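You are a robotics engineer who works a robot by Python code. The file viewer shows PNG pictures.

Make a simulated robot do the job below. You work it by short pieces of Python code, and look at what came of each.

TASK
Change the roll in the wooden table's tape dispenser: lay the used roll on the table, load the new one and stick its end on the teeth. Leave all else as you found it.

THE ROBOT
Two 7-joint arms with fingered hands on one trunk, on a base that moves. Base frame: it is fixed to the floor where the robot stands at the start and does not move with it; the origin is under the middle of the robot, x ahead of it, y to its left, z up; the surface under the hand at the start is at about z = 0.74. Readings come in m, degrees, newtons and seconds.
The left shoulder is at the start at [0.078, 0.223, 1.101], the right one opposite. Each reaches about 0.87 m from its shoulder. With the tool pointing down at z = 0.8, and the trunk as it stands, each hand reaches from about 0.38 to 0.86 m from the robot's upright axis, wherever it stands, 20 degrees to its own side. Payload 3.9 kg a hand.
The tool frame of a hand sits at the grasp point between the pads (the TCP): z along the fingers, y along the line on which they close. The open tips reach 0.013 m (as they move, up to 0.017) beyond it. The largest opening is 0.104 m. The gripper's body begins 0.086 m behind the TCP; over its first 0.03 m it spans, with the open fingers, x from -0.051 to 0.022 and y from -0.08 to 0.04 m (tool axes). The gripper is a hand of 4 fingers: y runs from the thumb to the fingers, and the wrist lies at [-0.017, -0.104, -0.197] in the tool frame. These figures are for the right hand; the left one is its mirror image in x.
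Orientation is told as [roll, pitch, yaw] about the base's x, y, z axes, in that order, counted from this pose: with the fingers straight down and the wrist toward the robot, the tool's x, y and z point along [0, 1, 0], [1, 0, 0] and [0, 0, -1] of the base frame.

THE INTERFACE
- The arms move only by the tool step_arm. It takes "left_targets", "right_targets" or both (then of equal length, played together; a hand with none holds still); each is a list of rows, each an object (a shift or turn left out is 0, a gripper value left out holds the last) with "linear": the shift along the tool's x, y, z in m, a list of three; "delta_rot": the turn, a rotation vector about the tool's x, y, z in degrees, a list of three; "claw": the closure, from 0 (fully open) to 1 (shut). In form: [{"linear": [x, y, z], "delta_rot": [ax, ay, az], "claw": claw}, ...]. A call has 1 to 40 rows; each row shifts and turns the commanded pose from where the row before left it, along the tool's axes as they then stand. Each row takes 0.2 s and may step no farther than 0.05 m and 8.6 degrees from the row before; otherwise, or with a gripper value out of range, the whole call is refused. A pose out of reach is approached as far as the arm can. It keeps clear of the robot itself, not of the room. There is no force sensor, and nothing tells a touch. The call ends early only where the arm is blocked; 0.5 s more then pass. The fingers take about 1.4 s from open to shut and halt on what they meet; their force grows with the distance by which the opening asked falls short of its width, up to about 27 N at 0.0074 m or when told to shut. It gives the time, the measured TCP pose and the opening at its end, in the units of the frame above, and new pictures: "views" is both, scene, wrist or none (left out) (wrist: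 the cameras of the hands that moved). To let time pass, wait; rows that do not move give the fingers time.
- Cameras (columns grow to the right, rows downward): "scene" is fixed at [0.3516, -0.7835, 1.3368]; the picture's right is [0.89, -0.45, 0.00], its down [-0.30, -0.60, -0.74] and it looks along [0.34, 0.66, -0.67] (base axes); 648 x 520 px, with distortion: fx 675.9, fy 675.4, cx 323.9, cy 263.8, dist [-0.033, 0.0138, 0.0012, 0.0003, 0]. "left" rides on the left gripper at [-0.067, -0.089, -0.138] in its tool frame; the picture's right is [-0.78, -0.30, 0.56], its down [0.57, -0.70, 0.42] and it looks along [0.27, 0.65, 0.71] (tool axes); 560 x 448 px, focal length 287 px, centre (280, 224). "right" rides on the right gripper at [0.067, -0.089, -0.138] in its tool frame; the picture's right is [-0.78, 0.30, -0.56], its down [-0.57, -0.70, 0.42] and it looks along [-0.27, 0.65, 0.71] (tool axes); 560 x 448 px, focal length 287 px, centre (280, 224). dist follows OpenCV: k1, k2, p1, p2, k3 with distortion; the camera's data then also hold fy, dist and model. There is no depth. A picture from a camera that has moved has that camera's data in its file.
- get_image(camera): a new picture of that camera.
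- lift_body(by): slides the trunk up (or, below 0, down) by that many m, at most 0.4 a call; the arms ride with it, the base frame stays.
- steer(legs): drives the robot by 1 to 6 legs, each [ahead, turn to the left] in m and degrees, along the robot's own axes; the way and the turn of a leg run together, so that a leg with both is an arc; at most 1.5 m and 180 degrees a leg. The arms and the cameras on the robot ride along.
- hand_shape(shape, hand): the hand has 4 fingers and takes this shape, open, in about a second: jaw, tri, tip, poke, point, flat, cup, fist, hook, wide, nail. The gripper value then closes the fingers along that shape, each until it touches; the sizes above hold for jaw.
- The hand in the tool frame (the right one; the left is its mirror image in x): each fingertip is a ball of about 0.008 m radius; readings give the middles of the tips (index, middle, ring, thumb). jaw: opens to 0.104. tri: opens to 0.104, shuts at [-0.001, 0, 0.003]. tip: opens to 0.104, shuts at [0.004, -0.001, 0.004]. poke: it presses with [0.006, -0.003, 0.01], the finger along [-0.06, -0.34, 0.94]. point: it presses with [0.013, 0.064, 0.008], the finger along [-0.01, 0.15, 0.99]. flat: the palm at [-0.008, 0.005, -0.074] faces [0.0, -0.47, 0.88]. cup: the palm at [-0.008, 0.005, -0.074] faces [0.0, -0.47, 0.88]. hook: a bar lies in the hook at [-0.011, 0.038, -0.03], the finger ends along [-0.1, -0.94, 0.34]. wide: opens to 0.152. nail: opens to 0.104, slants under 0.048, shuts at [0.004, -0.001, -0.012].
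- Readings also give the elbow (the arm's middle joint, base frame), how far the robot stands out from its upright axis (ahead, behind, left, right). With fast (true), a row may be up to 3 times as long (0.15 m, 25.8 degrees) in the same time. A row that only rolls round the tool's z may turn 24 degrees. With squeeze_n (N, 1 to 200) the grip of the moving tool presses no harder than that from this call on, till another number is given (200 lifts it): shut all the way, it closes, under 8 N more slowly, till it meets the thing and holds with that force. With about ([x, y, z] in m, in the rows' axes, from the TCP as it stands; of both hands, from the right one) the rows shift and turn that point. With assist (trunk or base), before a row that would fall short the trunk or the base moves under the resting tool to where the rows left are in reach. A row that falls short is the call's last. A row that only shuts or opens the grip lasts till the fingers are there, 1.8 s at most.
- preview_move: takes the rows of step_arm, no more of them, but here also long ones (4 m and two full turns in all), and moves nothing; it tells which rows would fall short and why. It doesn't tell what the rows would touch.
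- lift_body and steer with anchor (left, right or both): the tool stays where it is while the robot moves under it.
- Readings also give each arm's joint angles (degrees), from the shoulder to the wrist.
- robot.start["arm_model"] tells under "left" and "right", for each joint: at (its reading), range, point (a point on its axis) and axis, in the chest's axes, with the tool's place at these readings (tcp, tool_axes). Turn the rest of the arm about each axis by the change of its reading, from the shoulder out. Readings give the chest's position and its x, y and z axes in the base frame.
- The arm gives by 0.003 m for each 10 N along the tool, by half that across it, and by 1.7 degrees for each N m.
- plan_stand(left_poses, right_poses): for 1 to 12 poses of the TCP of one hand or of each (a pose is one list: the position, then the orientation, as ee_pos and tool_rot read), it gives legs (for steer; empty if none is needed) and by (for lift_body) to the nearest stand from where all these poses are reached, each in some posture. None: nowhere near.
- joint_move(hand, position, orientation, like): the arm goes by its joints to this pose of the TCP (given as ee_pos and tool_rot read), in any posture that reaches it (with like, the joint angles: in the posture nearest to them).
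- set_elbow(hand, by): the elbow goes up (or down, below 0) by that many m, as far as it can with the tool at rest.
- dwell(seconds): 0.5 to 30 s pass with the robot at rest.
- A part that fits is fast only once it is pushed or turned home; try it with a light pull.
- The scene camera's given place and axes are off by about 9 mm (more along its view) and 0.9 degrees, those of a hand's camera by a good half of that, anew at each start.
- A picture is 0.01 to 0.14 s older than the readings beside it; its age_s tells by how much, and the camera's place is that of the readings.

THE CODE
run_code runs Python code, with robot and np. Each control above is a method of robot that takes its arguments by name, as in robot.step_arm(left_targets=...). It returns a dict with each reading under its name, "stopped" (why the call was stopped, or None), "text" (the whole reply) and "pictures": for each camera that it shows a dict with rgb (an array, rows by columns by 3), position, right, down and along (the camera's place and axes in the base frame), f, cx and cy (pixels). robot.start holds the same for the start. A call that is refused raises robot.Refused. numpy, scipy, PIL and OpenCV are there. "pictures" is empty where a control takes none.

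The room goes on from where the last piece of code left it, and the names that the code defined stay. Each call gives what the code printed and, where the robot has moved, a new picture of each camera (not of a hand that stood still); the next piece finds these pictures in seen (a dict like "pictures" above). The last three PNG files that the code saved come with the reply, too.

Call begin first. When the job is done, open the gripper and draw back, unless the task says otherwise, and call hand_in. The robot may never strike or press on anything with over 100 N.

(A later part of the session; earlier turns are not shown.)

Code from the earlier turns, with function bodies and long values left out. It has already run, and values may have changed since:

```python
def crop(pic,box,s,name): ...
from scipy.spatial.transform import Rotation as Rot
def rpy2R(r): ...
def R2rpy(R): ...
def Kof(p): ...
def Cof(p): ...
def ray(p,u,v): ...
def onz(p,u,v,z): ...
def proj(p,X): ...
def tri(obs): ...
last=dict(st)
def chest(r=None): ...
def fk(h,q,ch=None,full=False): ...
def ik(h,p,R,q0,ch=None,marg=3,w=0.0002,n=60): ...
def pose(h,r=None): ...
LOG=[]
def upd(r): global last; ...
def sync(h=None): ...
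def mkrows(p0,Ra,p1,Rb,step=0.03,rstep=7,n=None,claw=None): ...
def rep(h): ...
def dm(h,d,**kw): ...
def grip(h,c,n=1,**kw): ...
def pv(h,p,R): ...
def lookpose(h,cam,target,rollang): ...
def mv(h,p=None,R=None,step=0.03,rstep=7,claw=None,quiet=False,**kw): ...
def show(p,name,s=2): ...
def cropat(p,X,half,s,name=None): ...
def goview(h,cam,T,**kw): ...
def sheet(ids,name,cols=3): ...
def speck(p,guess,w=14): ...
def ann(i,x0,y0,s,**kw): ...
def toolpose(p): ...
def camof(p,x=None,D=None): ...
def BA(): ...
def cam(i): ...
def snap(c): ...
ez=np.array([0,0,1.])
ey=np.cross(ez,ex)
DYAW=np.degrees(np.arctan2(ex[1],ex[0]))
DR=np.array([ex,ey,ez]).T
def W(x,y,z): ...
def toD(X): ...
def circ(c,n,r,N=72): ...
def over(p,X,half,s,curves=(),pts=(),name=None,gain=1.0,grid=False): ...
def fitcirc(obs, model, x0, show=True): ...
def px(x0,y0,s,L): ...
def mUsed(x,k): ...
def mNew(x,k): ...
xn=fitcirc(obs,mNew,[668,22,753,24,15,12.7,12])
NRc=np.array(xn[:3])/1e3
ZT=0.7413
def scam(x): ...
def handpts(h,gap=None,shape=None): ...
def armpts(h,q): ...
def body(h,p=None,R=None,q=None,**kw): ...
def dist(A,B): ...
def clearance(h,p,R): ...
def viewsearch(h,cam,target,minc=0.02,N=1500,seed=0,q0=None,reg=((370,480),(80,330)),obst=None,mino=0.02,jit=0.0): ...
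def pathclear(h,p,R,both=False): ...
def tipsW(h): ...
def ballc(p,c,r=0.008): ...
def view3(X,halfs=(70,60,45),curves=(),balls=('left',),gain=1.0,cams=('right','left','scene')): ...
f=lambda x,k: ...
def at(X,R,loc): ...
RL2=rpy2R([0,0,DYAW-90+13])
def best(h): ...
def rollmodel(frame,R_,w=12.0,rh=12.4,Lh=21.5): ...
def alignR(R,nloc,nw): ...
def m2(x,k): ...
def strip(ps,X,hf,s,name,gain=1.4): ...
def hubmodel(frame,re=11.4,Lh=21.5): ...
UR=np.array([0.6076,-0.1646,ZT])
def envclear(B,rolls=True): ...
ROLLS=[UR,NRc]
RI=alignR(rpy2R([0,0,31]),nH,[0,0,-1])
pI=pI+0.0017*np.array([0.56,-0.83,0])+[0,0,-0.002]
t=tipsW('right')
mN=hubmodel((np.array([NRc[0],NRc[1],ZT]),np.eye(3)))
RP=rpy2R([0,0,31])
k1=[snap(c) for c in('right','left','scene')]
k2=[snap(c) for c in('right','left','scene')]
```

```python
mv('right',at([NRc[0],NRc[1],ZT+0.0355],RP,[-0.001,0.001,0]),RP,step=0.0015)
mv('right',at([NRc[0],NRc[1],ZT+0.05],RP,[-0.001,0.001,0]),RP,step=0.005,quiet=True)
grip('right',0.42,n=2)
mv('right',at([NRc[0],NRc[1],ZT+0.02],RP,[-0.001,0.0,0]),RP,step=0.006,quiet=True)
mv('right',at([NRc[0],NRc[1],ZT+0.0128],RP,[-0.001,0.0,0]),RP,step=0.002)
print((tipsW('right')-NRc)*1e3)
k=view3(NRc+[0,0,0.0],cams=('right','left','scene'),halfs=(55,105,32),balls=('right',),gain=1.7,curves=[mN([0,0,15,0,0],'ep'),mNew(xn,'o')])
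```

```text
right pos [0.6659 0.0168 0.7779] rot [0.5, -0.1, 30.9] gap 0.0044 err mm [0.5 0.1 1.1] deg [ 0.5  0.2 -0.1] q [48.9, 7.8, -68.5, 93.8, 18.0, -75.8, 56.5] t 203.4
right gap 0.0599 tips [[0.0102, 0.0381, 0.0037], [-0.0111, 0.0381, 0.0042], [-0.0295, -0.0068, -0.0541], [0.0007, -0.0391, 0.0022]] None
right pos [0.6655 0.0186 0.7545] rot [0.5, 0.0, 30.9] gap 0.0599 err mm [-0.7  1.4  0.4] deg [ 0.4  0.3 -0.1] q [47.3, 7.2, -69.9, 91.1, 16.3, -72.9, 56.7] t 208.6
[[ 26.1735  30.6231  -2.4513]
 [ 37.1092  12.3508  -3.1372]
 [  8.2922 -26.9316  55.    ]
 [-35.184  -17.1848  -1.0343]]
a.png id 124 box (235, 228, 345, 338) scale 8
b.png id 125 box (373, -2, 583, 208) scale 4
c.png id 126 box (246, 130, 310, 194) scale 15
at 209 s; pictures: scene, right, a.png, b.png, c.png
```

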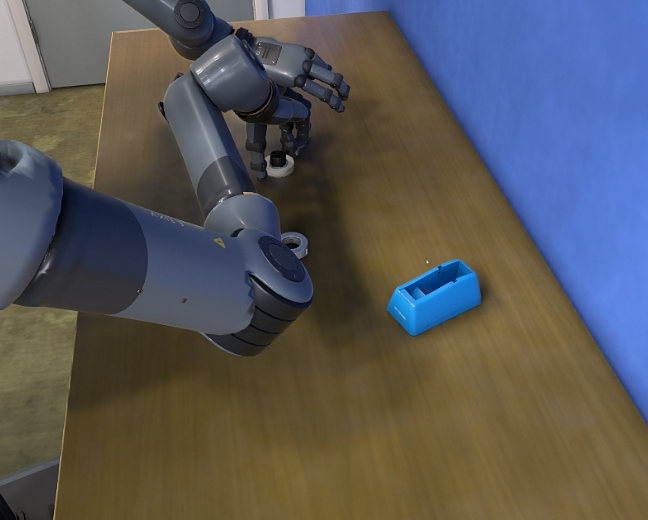

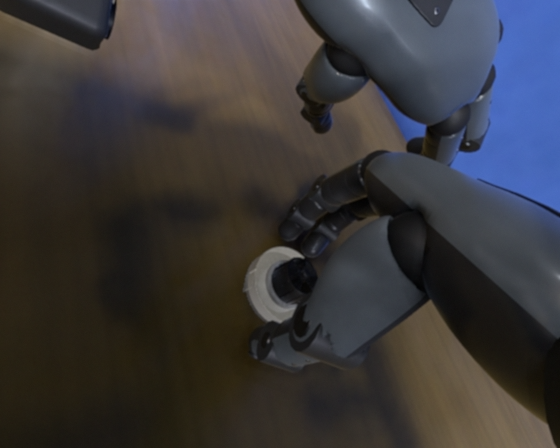

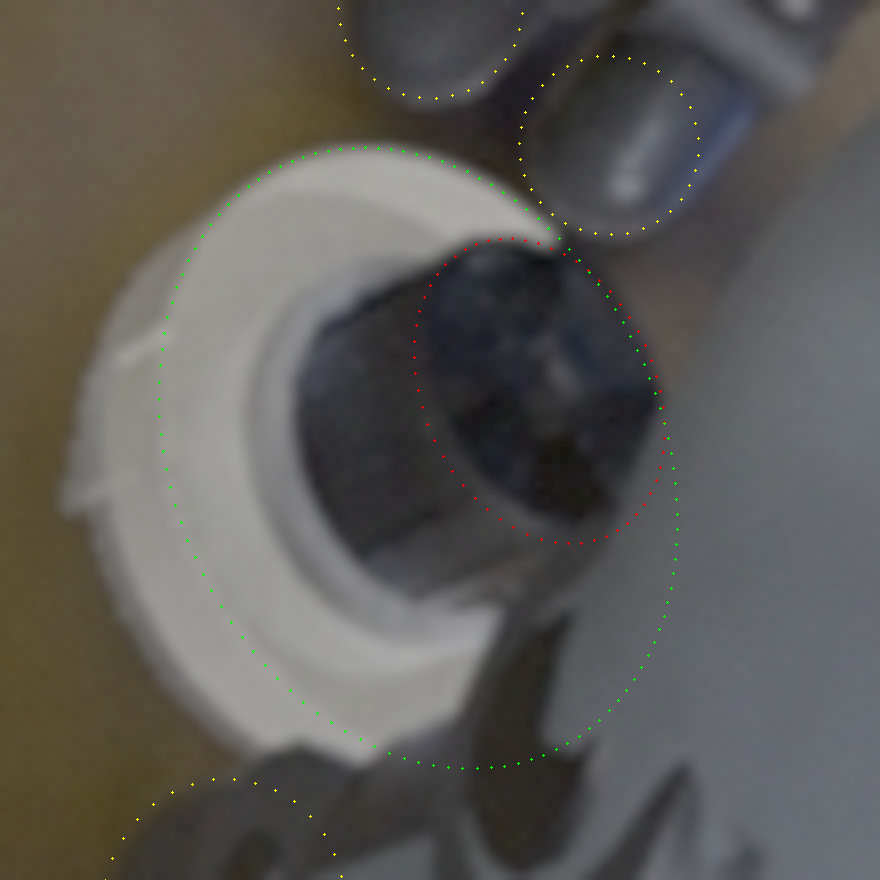

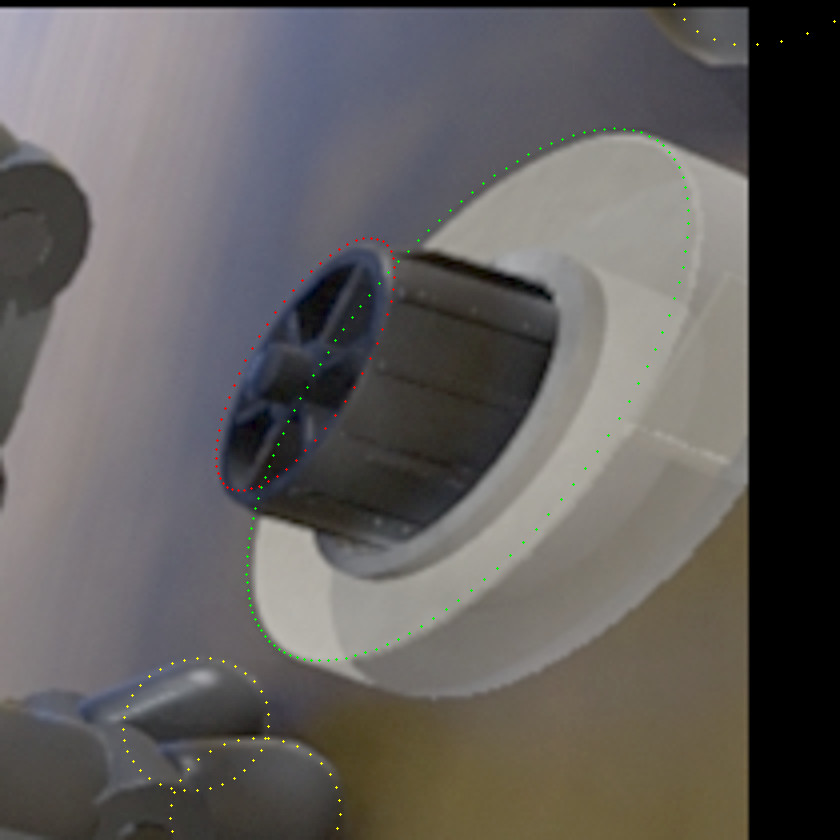

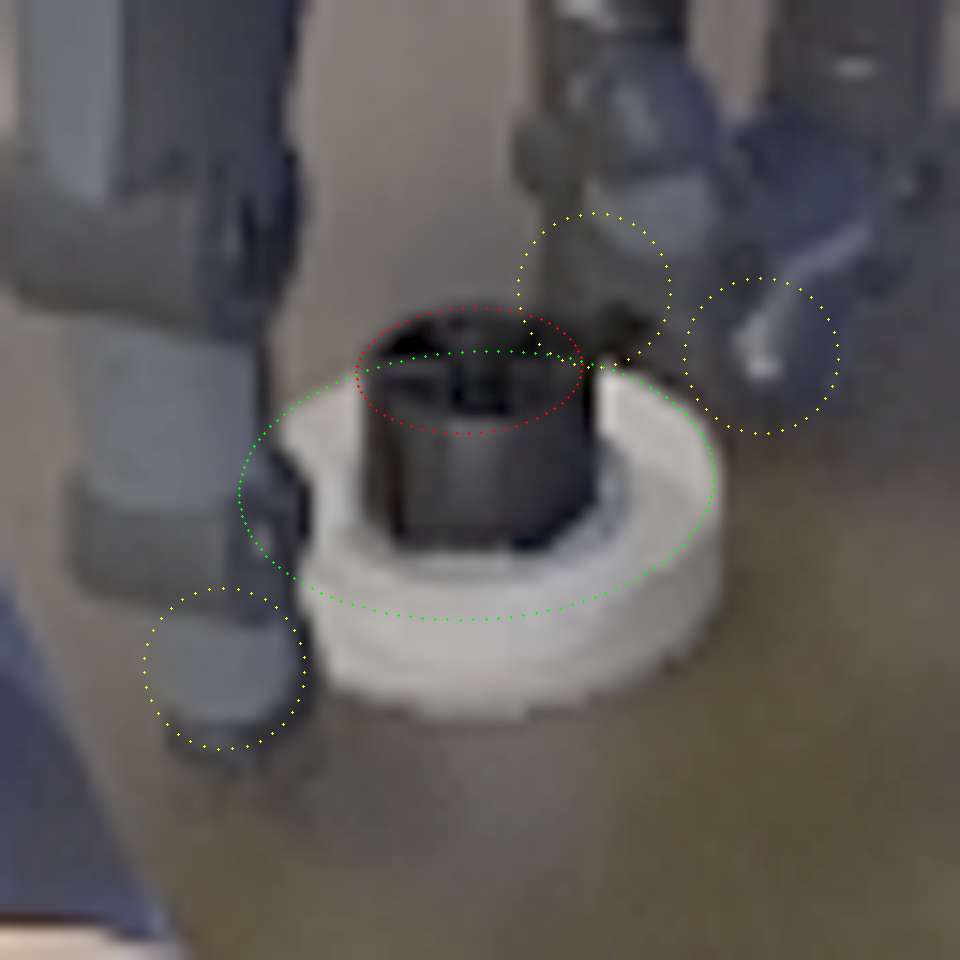

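```python
RP2=Rot.from_rotvec(RP[:,0]*np.radians(-1.2)).as_matrix()@RP
print((RP2@[0,-0.035,0])[2])
mv('right',at([NRc[0],NRc[1],ZT+0.0118],RP2,[-0.001,0.0005,0]),RP2,step=0.001)
grip('right',1.0,n=1,squeeze_n=6)
print((tipsW('right')-NRc)*1e3)
dm('right',[0,0,0.012],step=0.002)
k1=[snap(c) for c in('right','left','scene')]
upd(robot.dwell(seconds=2));print(last['right_finger_gap'],last['right_fingertips'])
k2=[snap(c) for c in('right','left','scene')]
strip([k1,k2],NRc+[0,0,0.01],(50,100,30),(6,3,10),'a.png',1.6)
```

```text
-0.0007329846959174934
right pos [0.6648 0.0192 0.7515] rot [0.0, -1.2, 30.9] gap 0.06 err mm [-1.   2.3 -1.6] deg [-0.   0.  -0.1] q [46.9, 7.4, -70.5, 91.4, 14.7, -72.3, 57.3] t 209.3
right gap 0.0422 tips [[0.0091, 0.0255, 0.0038], [-0.0112, 0.0273, 0.0034], [-0.0295, -0.0068, -0.0541], [0.0011, -0.0336, 0.0033]] None
[[ 14.9895  24.0244  -4.9631]
 [ 26.9543   7.5259  -4.6026]
 [  6.3395 -26.3727  52.2293]
 [-31.6123 -13.1915  -5.5225]]
right pos [0.666  0.0179 0.7642] rot [0.1, -1.1, 30.8] gap 0.0403 err mm [ 0.2  1.  -0.9] deg [ 0.   0.1 -0.2] q [47.4, 7.6, -69.5, 92.7, 15.4, -73.8, 56.8] t 212.1
0.0403 [[0.0091, 0.0255, 0.0038], [-0.0112, 0.0273, 0.0034], [-0.0302, -0.0043, -0.0649], [-0.0018, -0.0326, 0.0021]]
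at 214 s; pictures: scene, right, a.png
```

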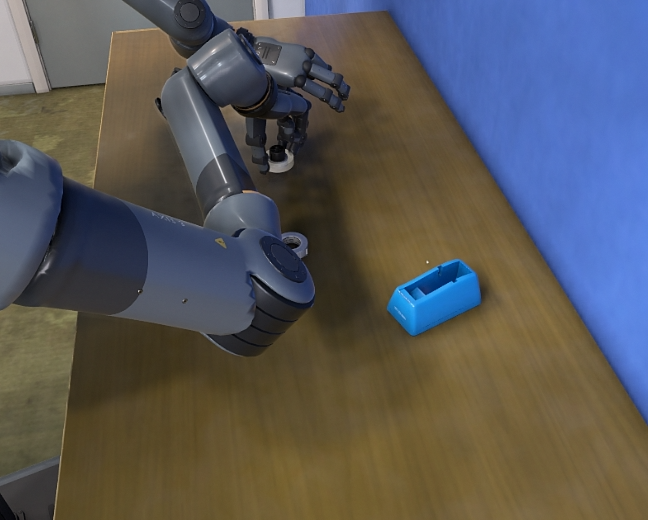

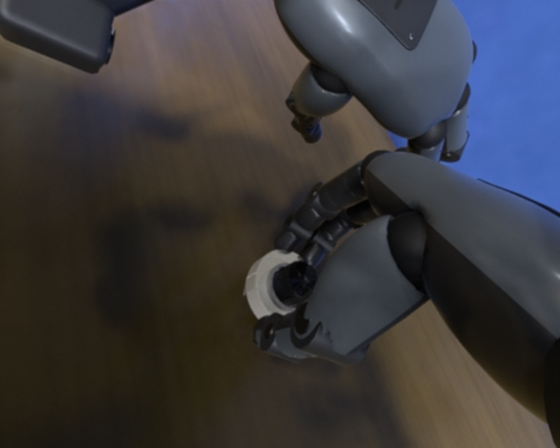

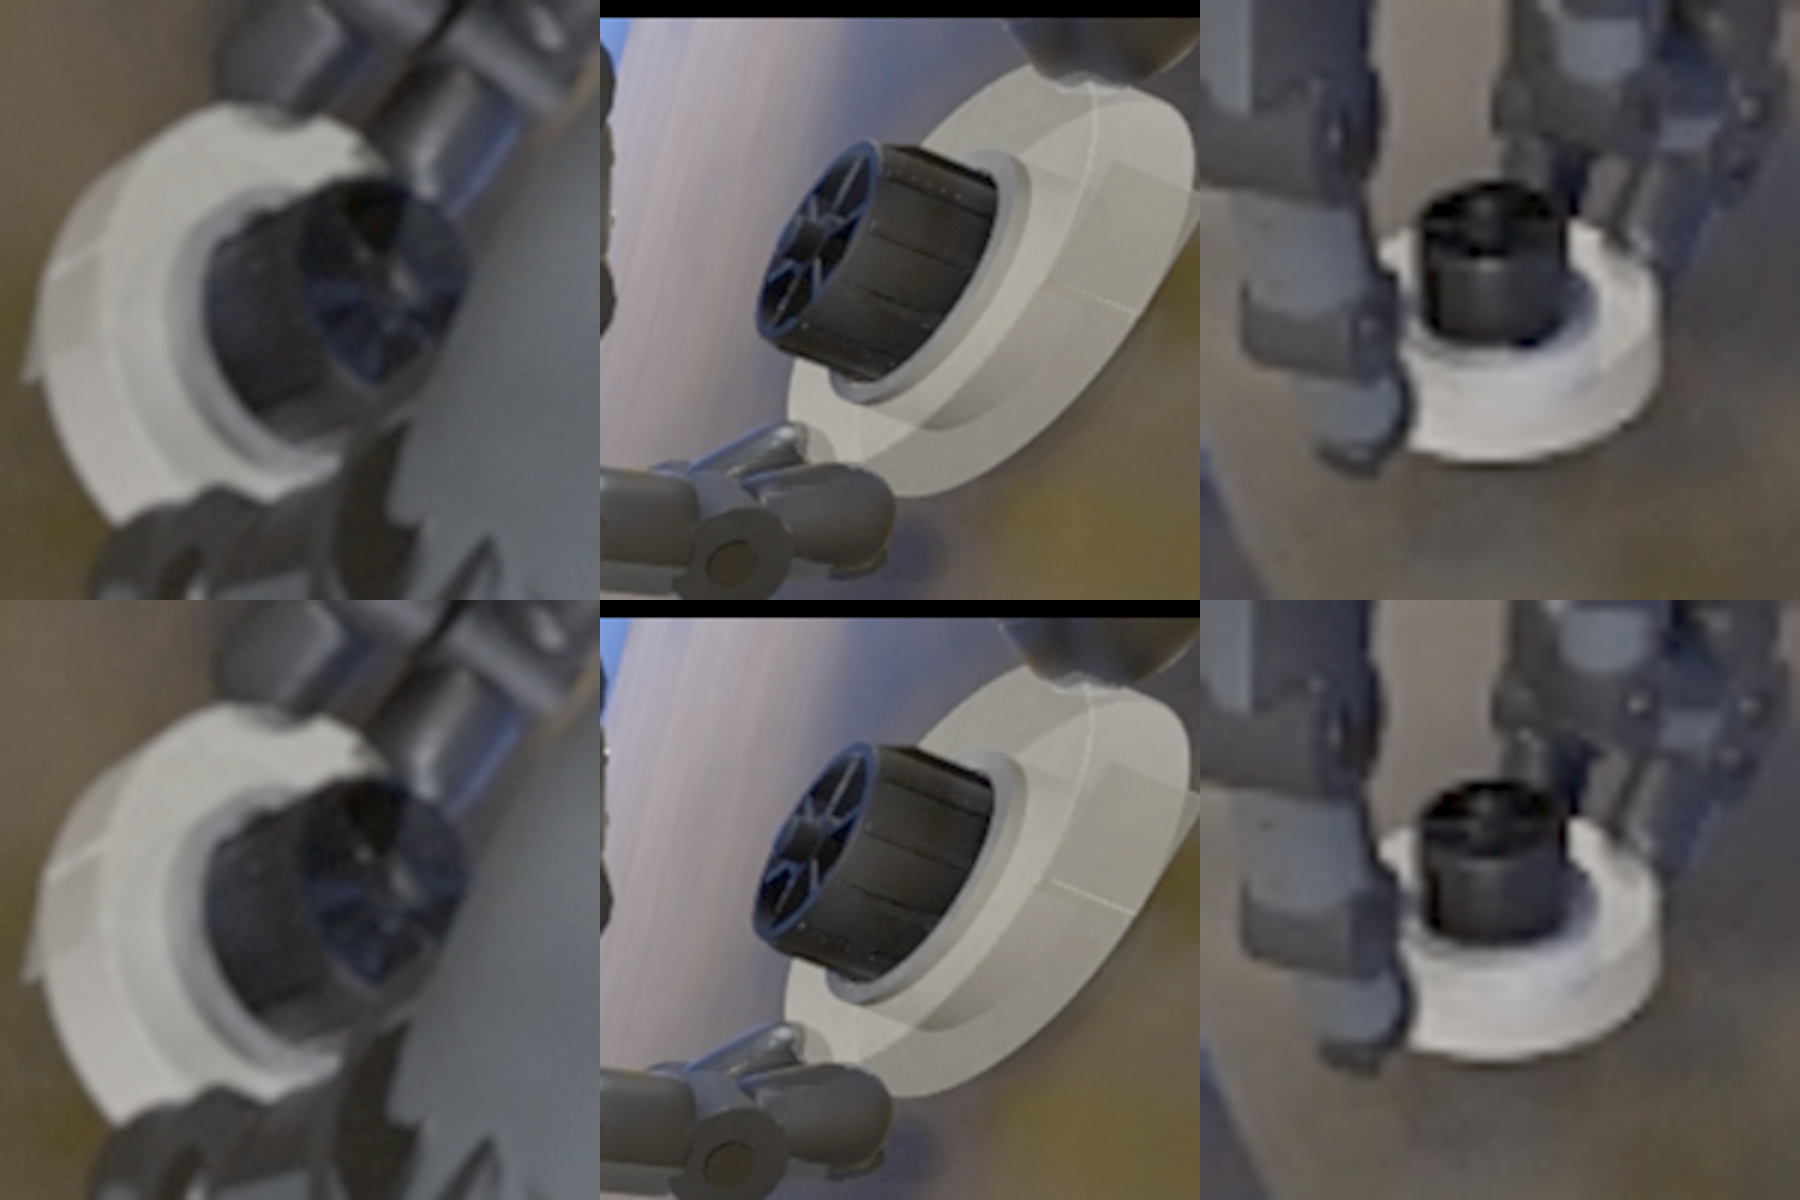

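```python
ROLLS[:]=[UR]
HC3=np.array([0.72,-0.07,0.825])
RH3=rpy2R([88,0,DYAW]);cN=np.array([-0.001,-0.002,0.0055])
pR=at(HC3,RH3,cN);qR,e=ik('right',pR,RH3,last['right_joint angles']);print(qR,e,envclear(body('right',pR,RH3,qR)))
pLw=HC3+[0,0.07,0.07]
dm('left',[0.0,0.04,0.06],quiet=True)
dm('right',[0,-0.02,0.02],step=0.008,quiet=True)
print(pathclear('right',pR,RH3,True))
assert pathclear('right',pR,RH3)>0.012
mv('right',pR,RH3,step=0.012,rstep=5)
print(pathclear('left',pLw,RL2,True))
assert pathclear('left',pLw,RL2)>0.012
mv('left',pLw,RL2)
upd(robot.hand_shape(shape='tip',hand='left'));grip('left',0.57,n=2)
mv('left',HC3+[0.015,0.02,0.05],RL2)
k=view3(HC3,cams=('right','left','scene'),halfs=(50,50,32),balls=(),gain=1.5)
```

```text
[ 24.5775  32.4325 -56.5701  99.1642  45.0758   3.3763  81.8362] 7.102389990122313e-07 -0.007878686587360427
(np.float64(-0.0079), np.float64(0.0723))
Traceback (most recent call last):
  File "code66", line 10, in <module>
    assert pathclear('right',pR,RH3)>0.012
           ^^^^^^^^^^^^^^^^^^^^^^^^^^^^^^^
AssertionError
at 216 s; pictures: scene, right, left
```

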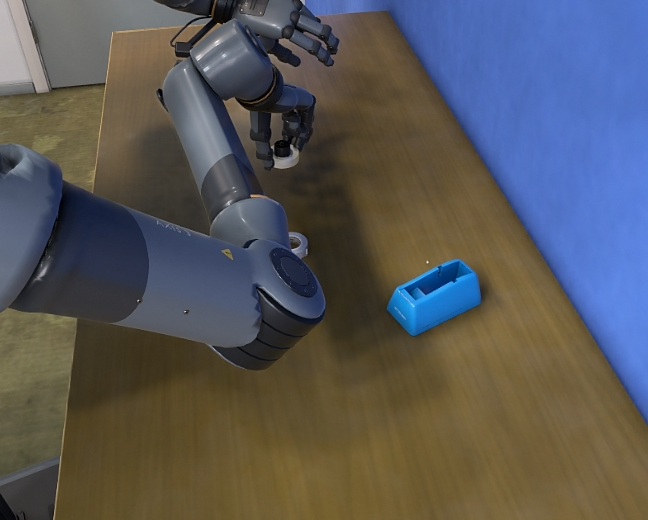

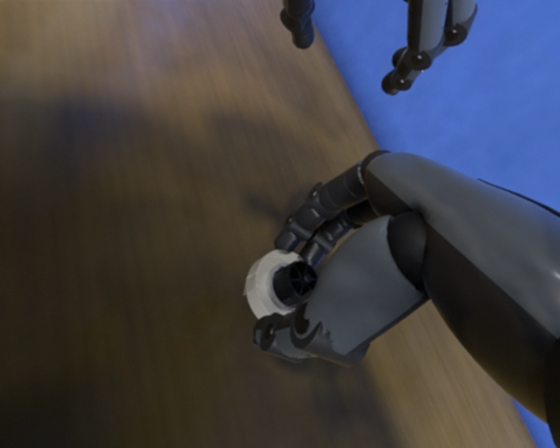

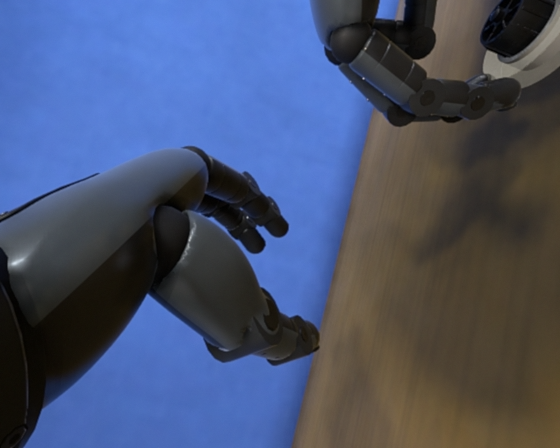

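```python
HC3=np.array([0.70,-0.035,0.84])
pR=at(HC3,RH3,cN);qR,e=ik('right',pR,RH3,last['right_joint angles']);print(qR,e,envclear(body('right',pR,RH3,qR)))
pLw=HC3+[0.02,0.07,0.07]
print(pathclear('right',pR,RH3,True))
assert pathclear('right',pR,RH3)>0.012
mv('right',pR,RH3,step=0.012,rstep=5)
print(pathclear('left',pLw,RL2,True))
assert pathclear('left',pLw,RL2)>0.012
mv('left',pLw,RL2)
upd(robot.hand_shape(shape='tip',hand='left'));grip('left',0.57,n=2)
mv('left',HC3+[0.015,0.02,0.05],RL2)
k=view3(HC3,cams=('right','left','scene'),halfs=(50,50,32),balls=(),gain=1.5)
```

```text
[ 16.6218  21.9459 -47.5206 103.4103  51.6299  -9.285   64.4136] 2.438438721820304e-06 0.027278861554750324
(np.float64(0.0317), np.float64(0.0723))
right pos [ 0.7024 -0.0398  0.8399] rot [88.4, 0.3, 4.7] gap 0.0403 err mm [-0.1  0.5 -1.3] deg [ 0.4  0.3 -0.2] q [15.9, 20.8, -46.5, 103.2, 53.4, -10.3, 62.0] t 220.9
(np.float64(0.0897), np.float64(0.0468))
left pos [0.7191 0.0358 0.9105] rot [-0.3, 0.0, -72.2] gap 0.0598 err mm [-0.9  0.8  0.5] deg [-0.1  0.3 -0.1] q [104.6, 85.2, -107.8, 110.1, 135.7, -45.0, -49.0] t 222.9
left gap 0.0439 tips [[-0.0087, 0.0287, 0.0039], [0.0111, -0.0026, -0.0463], [0.0301, -0.0073, -0.0526], [-0.0002, -0.0311, 0.003]] None
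left pos [ 0.7145 -0.0154  0.8904] rot [-0.3, 0.1, -72.2] gap 0.0448 err mm [-0.5 -0.4  0.4] deg [ 0.   0.3 -0.1] q [104.2, 79.9, -108.6, 113.9, 130.4, -37.7, -40.7] t 226.6
a.png id 133 box (233, 237, 333, 337) scale 9
b.png id 134 box (281, 217, 381, 317) scale 9
c.png id 135 box (279, 91, 343, 155) scale 15
at 227 s; pictures: scene, right, left, a.png, b.png, c.png
```

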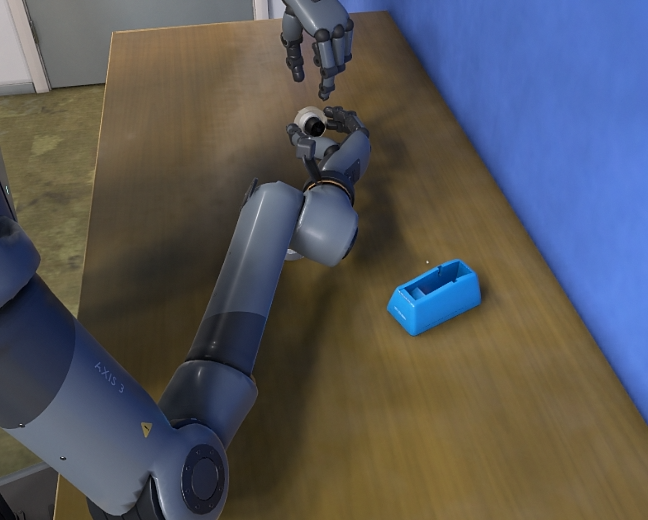

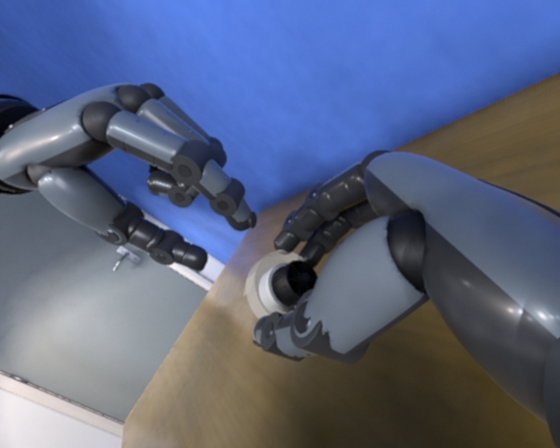

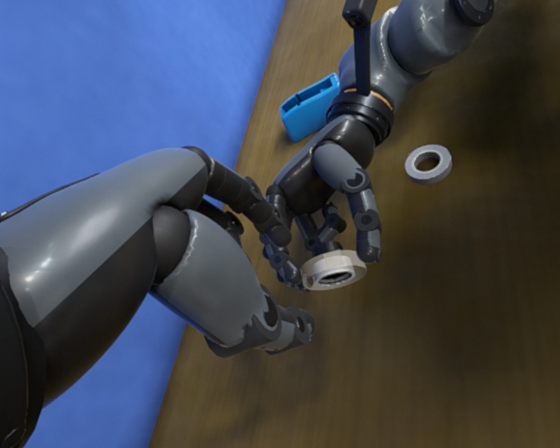

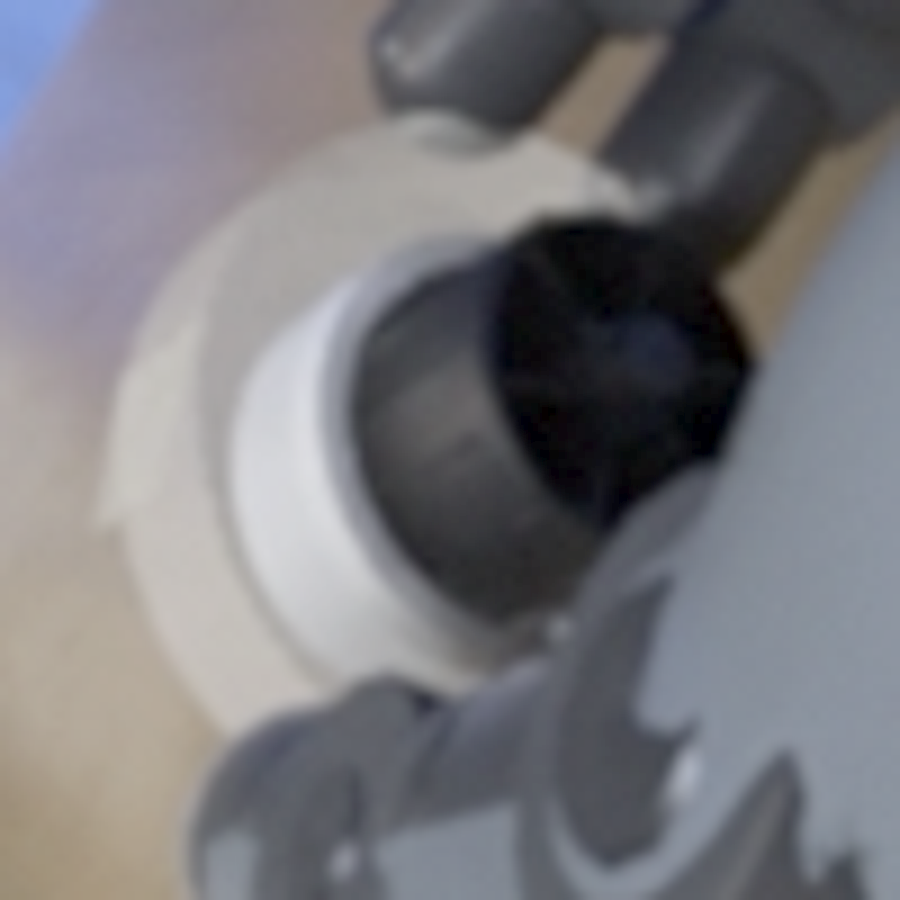

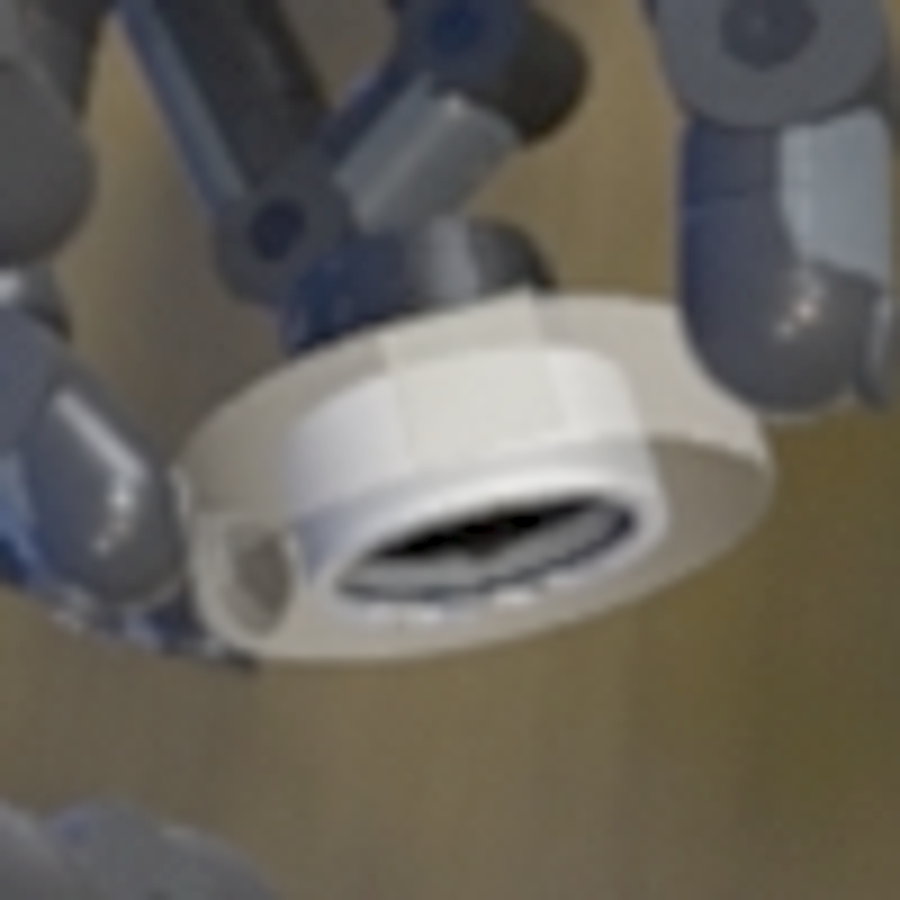

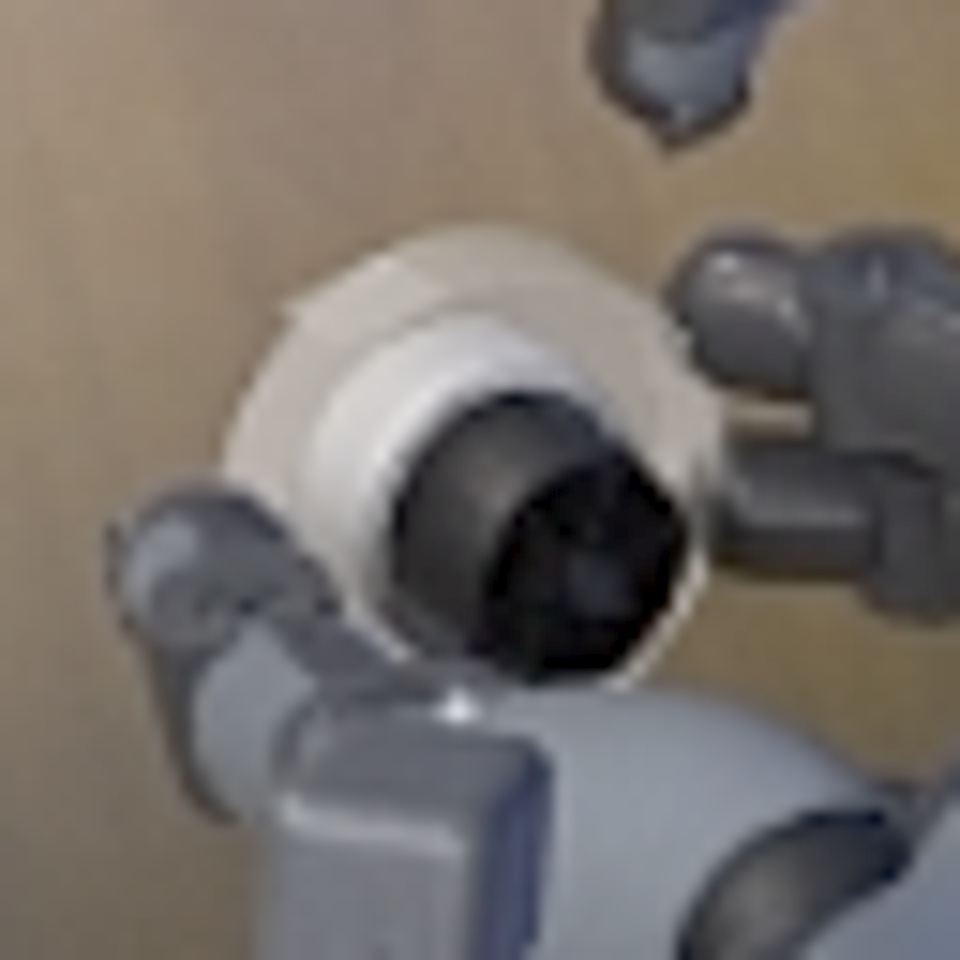

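```python
def newmodel(frame):
    a=rollmodel(frame,24.2,rh=11.2);b=rollmodel(frame,12.7)
    return lambda x,k: b(x,'o'+k[-1]) if k[0]=='i' else a(x,k)
fr=LOG[133]['tp'];m=newmodel(fr)
obs=[(cam(133),'om',px(233,237,9,[(197,370),(225,240),(340,140),(600,172),(215,520),(300,670)])),
(cam(133),'op',px(233,237,9,[(200,245),(135,570),(215,720)])),
(cam(133),'cm',px(233,237,9,[(320,400),(350,285),(450,232),(400,590)])),
(cam(133),'em',px(233,237,9,[(485,340),(520,240),(600,212),(700,262),(540,480)])),
(cam(134),'op',px(281,217,9,[(400,662),(250,652),(600,608),(740,535),(775,470),(680,440)])),
(cam(134),'om',px(281,217,9,[(180,460),(280,368),(600,293)])),
(cam(134),'ip',px(281,217,9,[(335,588),(480,515),(620,495),(642,525),(520,590)])),
(cam(135),'op',px(279,91,15,[(225,465),(420,235),(490,222)])),
(cam(135),'om',px(279,91,15,[(700,380),(715,480),(690,610)])),
(cam(135),'em',px(279,91,15,[(480,610),(530,490),(620,448),(690,540),(540,685)]))]
xr=fitcirc(obs,m,[-1,-2,5.5,0,0,-8])
cur=[m(xr,k) for k in('op','om','ep','em','ap','am')]
over(cam(133),HC3,45,10,cur,name='a.png',gain=1.5);over(cam(134),HC3,45,10,cur,name='b.png',gain=1.5)
Cw=fr[0]+fr[1]@xr[:3]/1e3;nw=fr[1]@np.array([np.tan(np.radians(xr[3])),np.tan(np.radians(xr[4])),1]);nw/=np.linalg.norm(nw)
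print(Cw,nw,nw@DR)
```

```text
fit [-3.7194 -1.3177  7.7181 -3.6766 -1.3382 -9.407 ] rms px 0.43 sd [0.1418 0.14   0.1451 0.4597 0.452  0.3139]
a.png id 133 box (238, 242, 328, 332) scale 10
b.png id 134 box (286, 222, 376, 312) scale 10
[ 0.7007 -0.0325  0.8367] [-0.1068  0.9898 -0.0946] [-0.0215  0.9953 -0.0946]
at 227 s; pictures: a.png, b.png
```

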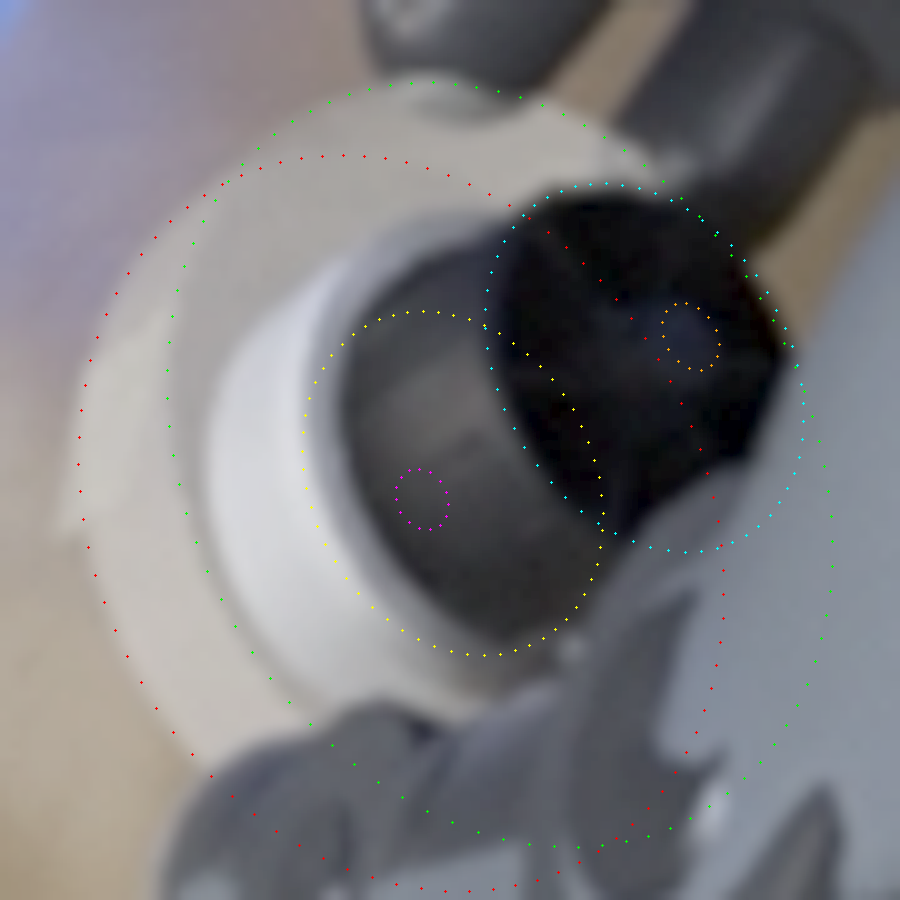

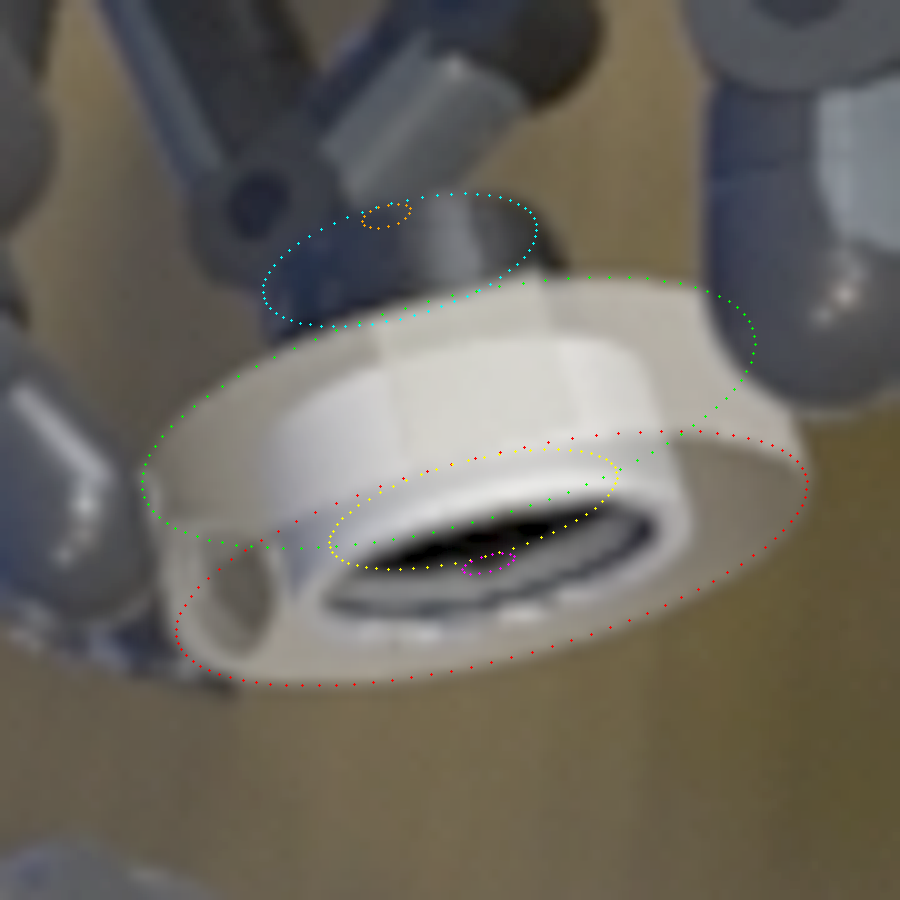

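```python
A=alignR(np.eye(3),ey,nw);RLx=A@RL2;up=A@ez
iloc=np.array([-0.0087,0.0287,0.0039])
def Lidx(s,u=0): return at(Cw+nw*s/1e3+up*u/1e3,RLx,iloc)
print([round(dist(body('left',Lidx(s,u),RLx),body('right')),4) for s,u in((-36,45),(-36,20),(-36,0),(-22,0))],pathclear('left',Lidx(-36,45),RLx,True))
mv('left',Lidx(-36,45),RLx,step=0.015,quiet=True)
mv('left',Lidx(-36,0),RLx,step=0.009)
print(last['right_fingertips'],last['right_finger_gap'])
k=view3(Cw-nw*0.012,cams=('right','left','scene'),halfs=(55,55,32),balls=('left',),gain=1.6,curves=[m(xr,k) for k in('op','om','em','am')])
```

```text
[np.float64(0.0272), np.float64(0.0145), np.float64(0.0123), np.float64(0.0112)] (np.float64(0.1303), np.float64(0.0212))
left pos [ 0.7022 -0.0379  0.8419] rot [-1.4, -4.8, -70.6] gap 0.0448 err mm [-1.1  0.   0.8] deg [0.4 0.3 0.2] q [98.3, 77.7, -109.8, 116.0, 131.0, -26.8, -42.9] t 228.8
[[0.0091, 0.0255, 0.0038], [-0.0106, 0.0265, 0.0035], [-0.0302, -0.0043, -0.0649], [-0.0009, -0.0337, 0.0031]] 0.0396
a.png id 136 box (240, 228, 350, 338) scale 8
b.png id 137 box (230, 214, 340, 324) scale 8
c.png id 138 box (283, 95, 347, 159) scale 15
at 229 s; pictures: scene, left, a.png, b.png, c.png
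```

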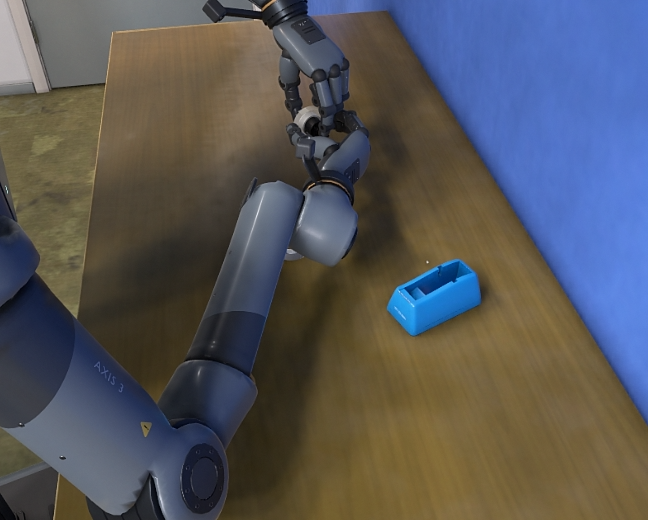

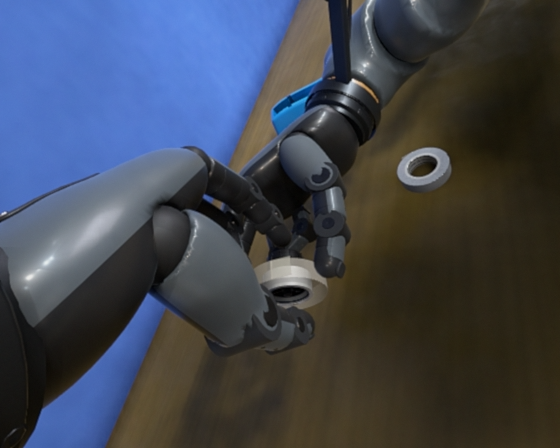

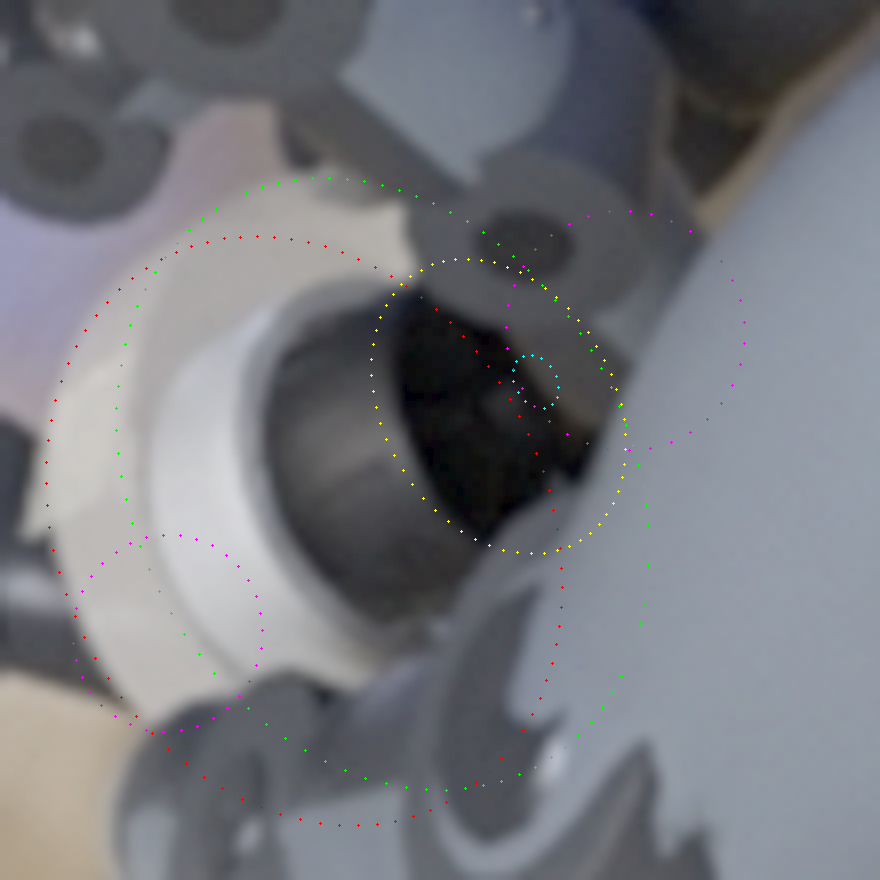

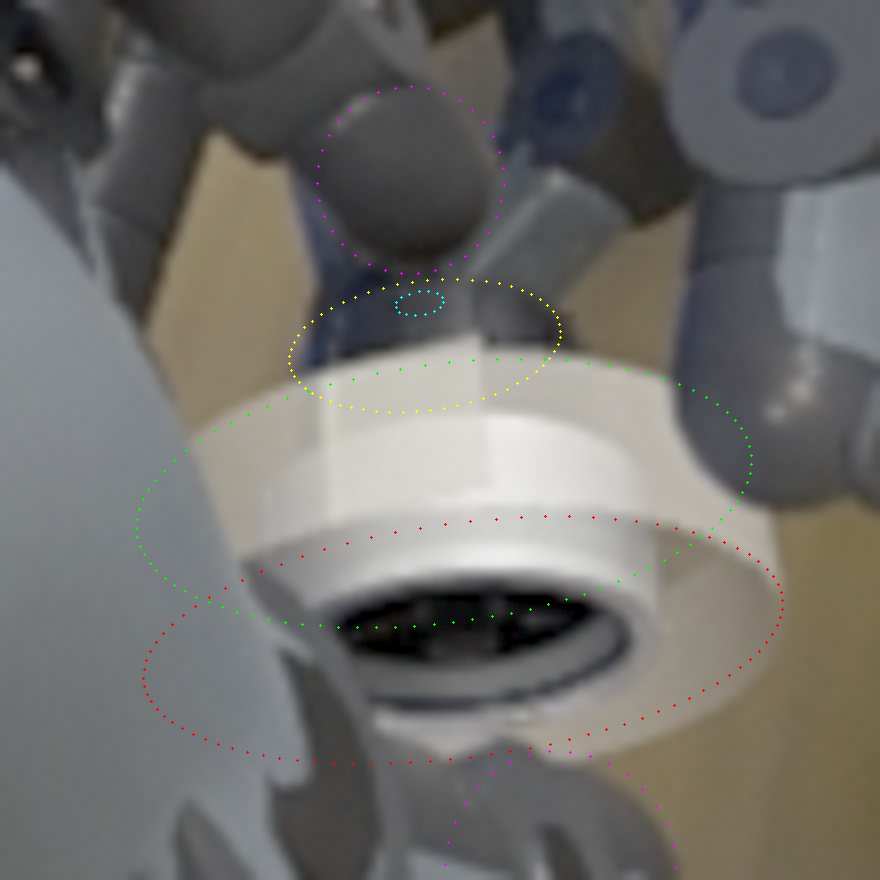

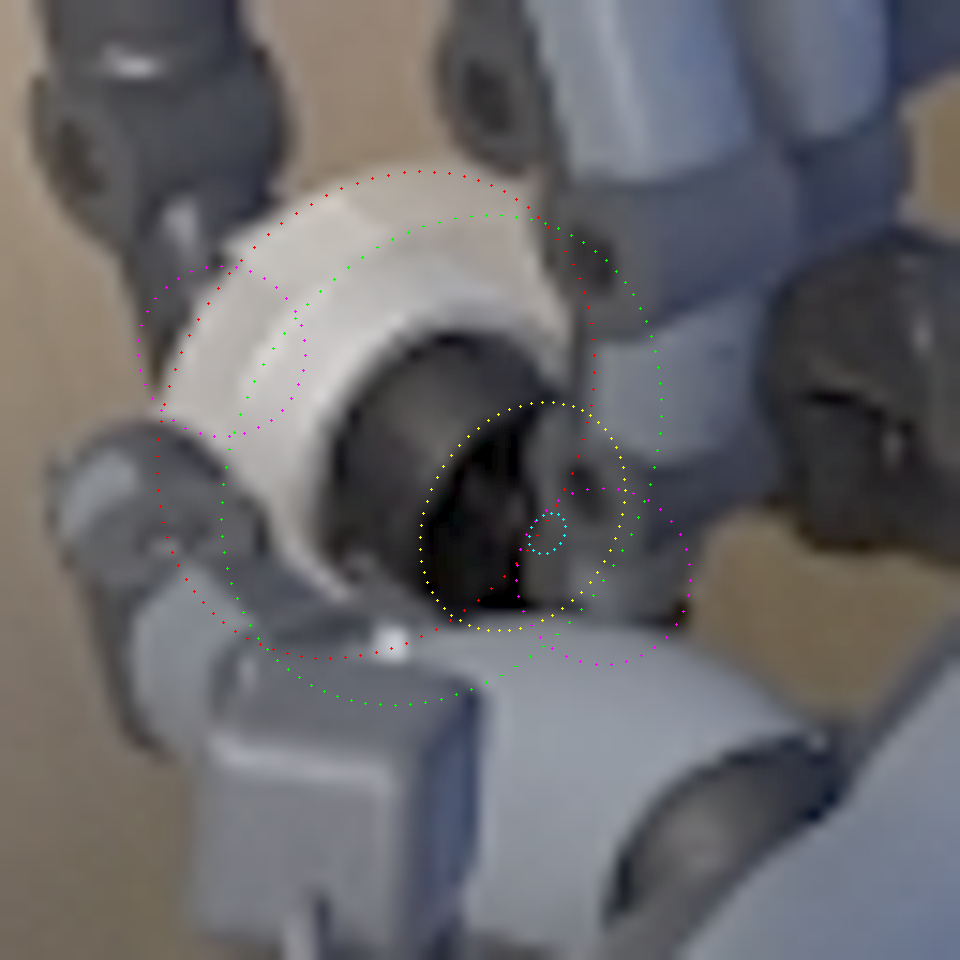

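```python
mv('left',Lidx(-27,-1),RLx,step=0.0015)
k1=[snap(c) for c in('right','left','scene')];print(last['right_finger_gap'])
mv('left',Lidx(-22,-1),RLx,step=0.0012)
k2=[snap(c) for c in('right','left','scene')];print(last['right_finger_gap'])
strip([k1,k2],Cw-nw*0.006,(50,50,30),(6,6,10),'a.png',1.6)
```

```text
left pos [ 0.7029 -0.0294  0.8393] rot [-1.4, -4.9, -70.6] gap 0.0453 err mm [ 0.5 -0.3  0. ] deg [0.3 0.2 0.2] q [97.0, 78.8, -109.0, 115.7, 131.5, -27.7, -44.5] t 230.6
0.0394
left pos [ 0.7014 -0.0235  0.8401] rot [-1.4, -4.9, -70.6] gap 0.0453 err mm [-0.4  0.6  1.3] deg [0.3 0.2 0.2] q [97.9, 79.4, -110.0, 115.6, 133.1, -27.9, -46.2] t 232.1
0.0394
at 232 s; pictures: scene, left, a.png
```

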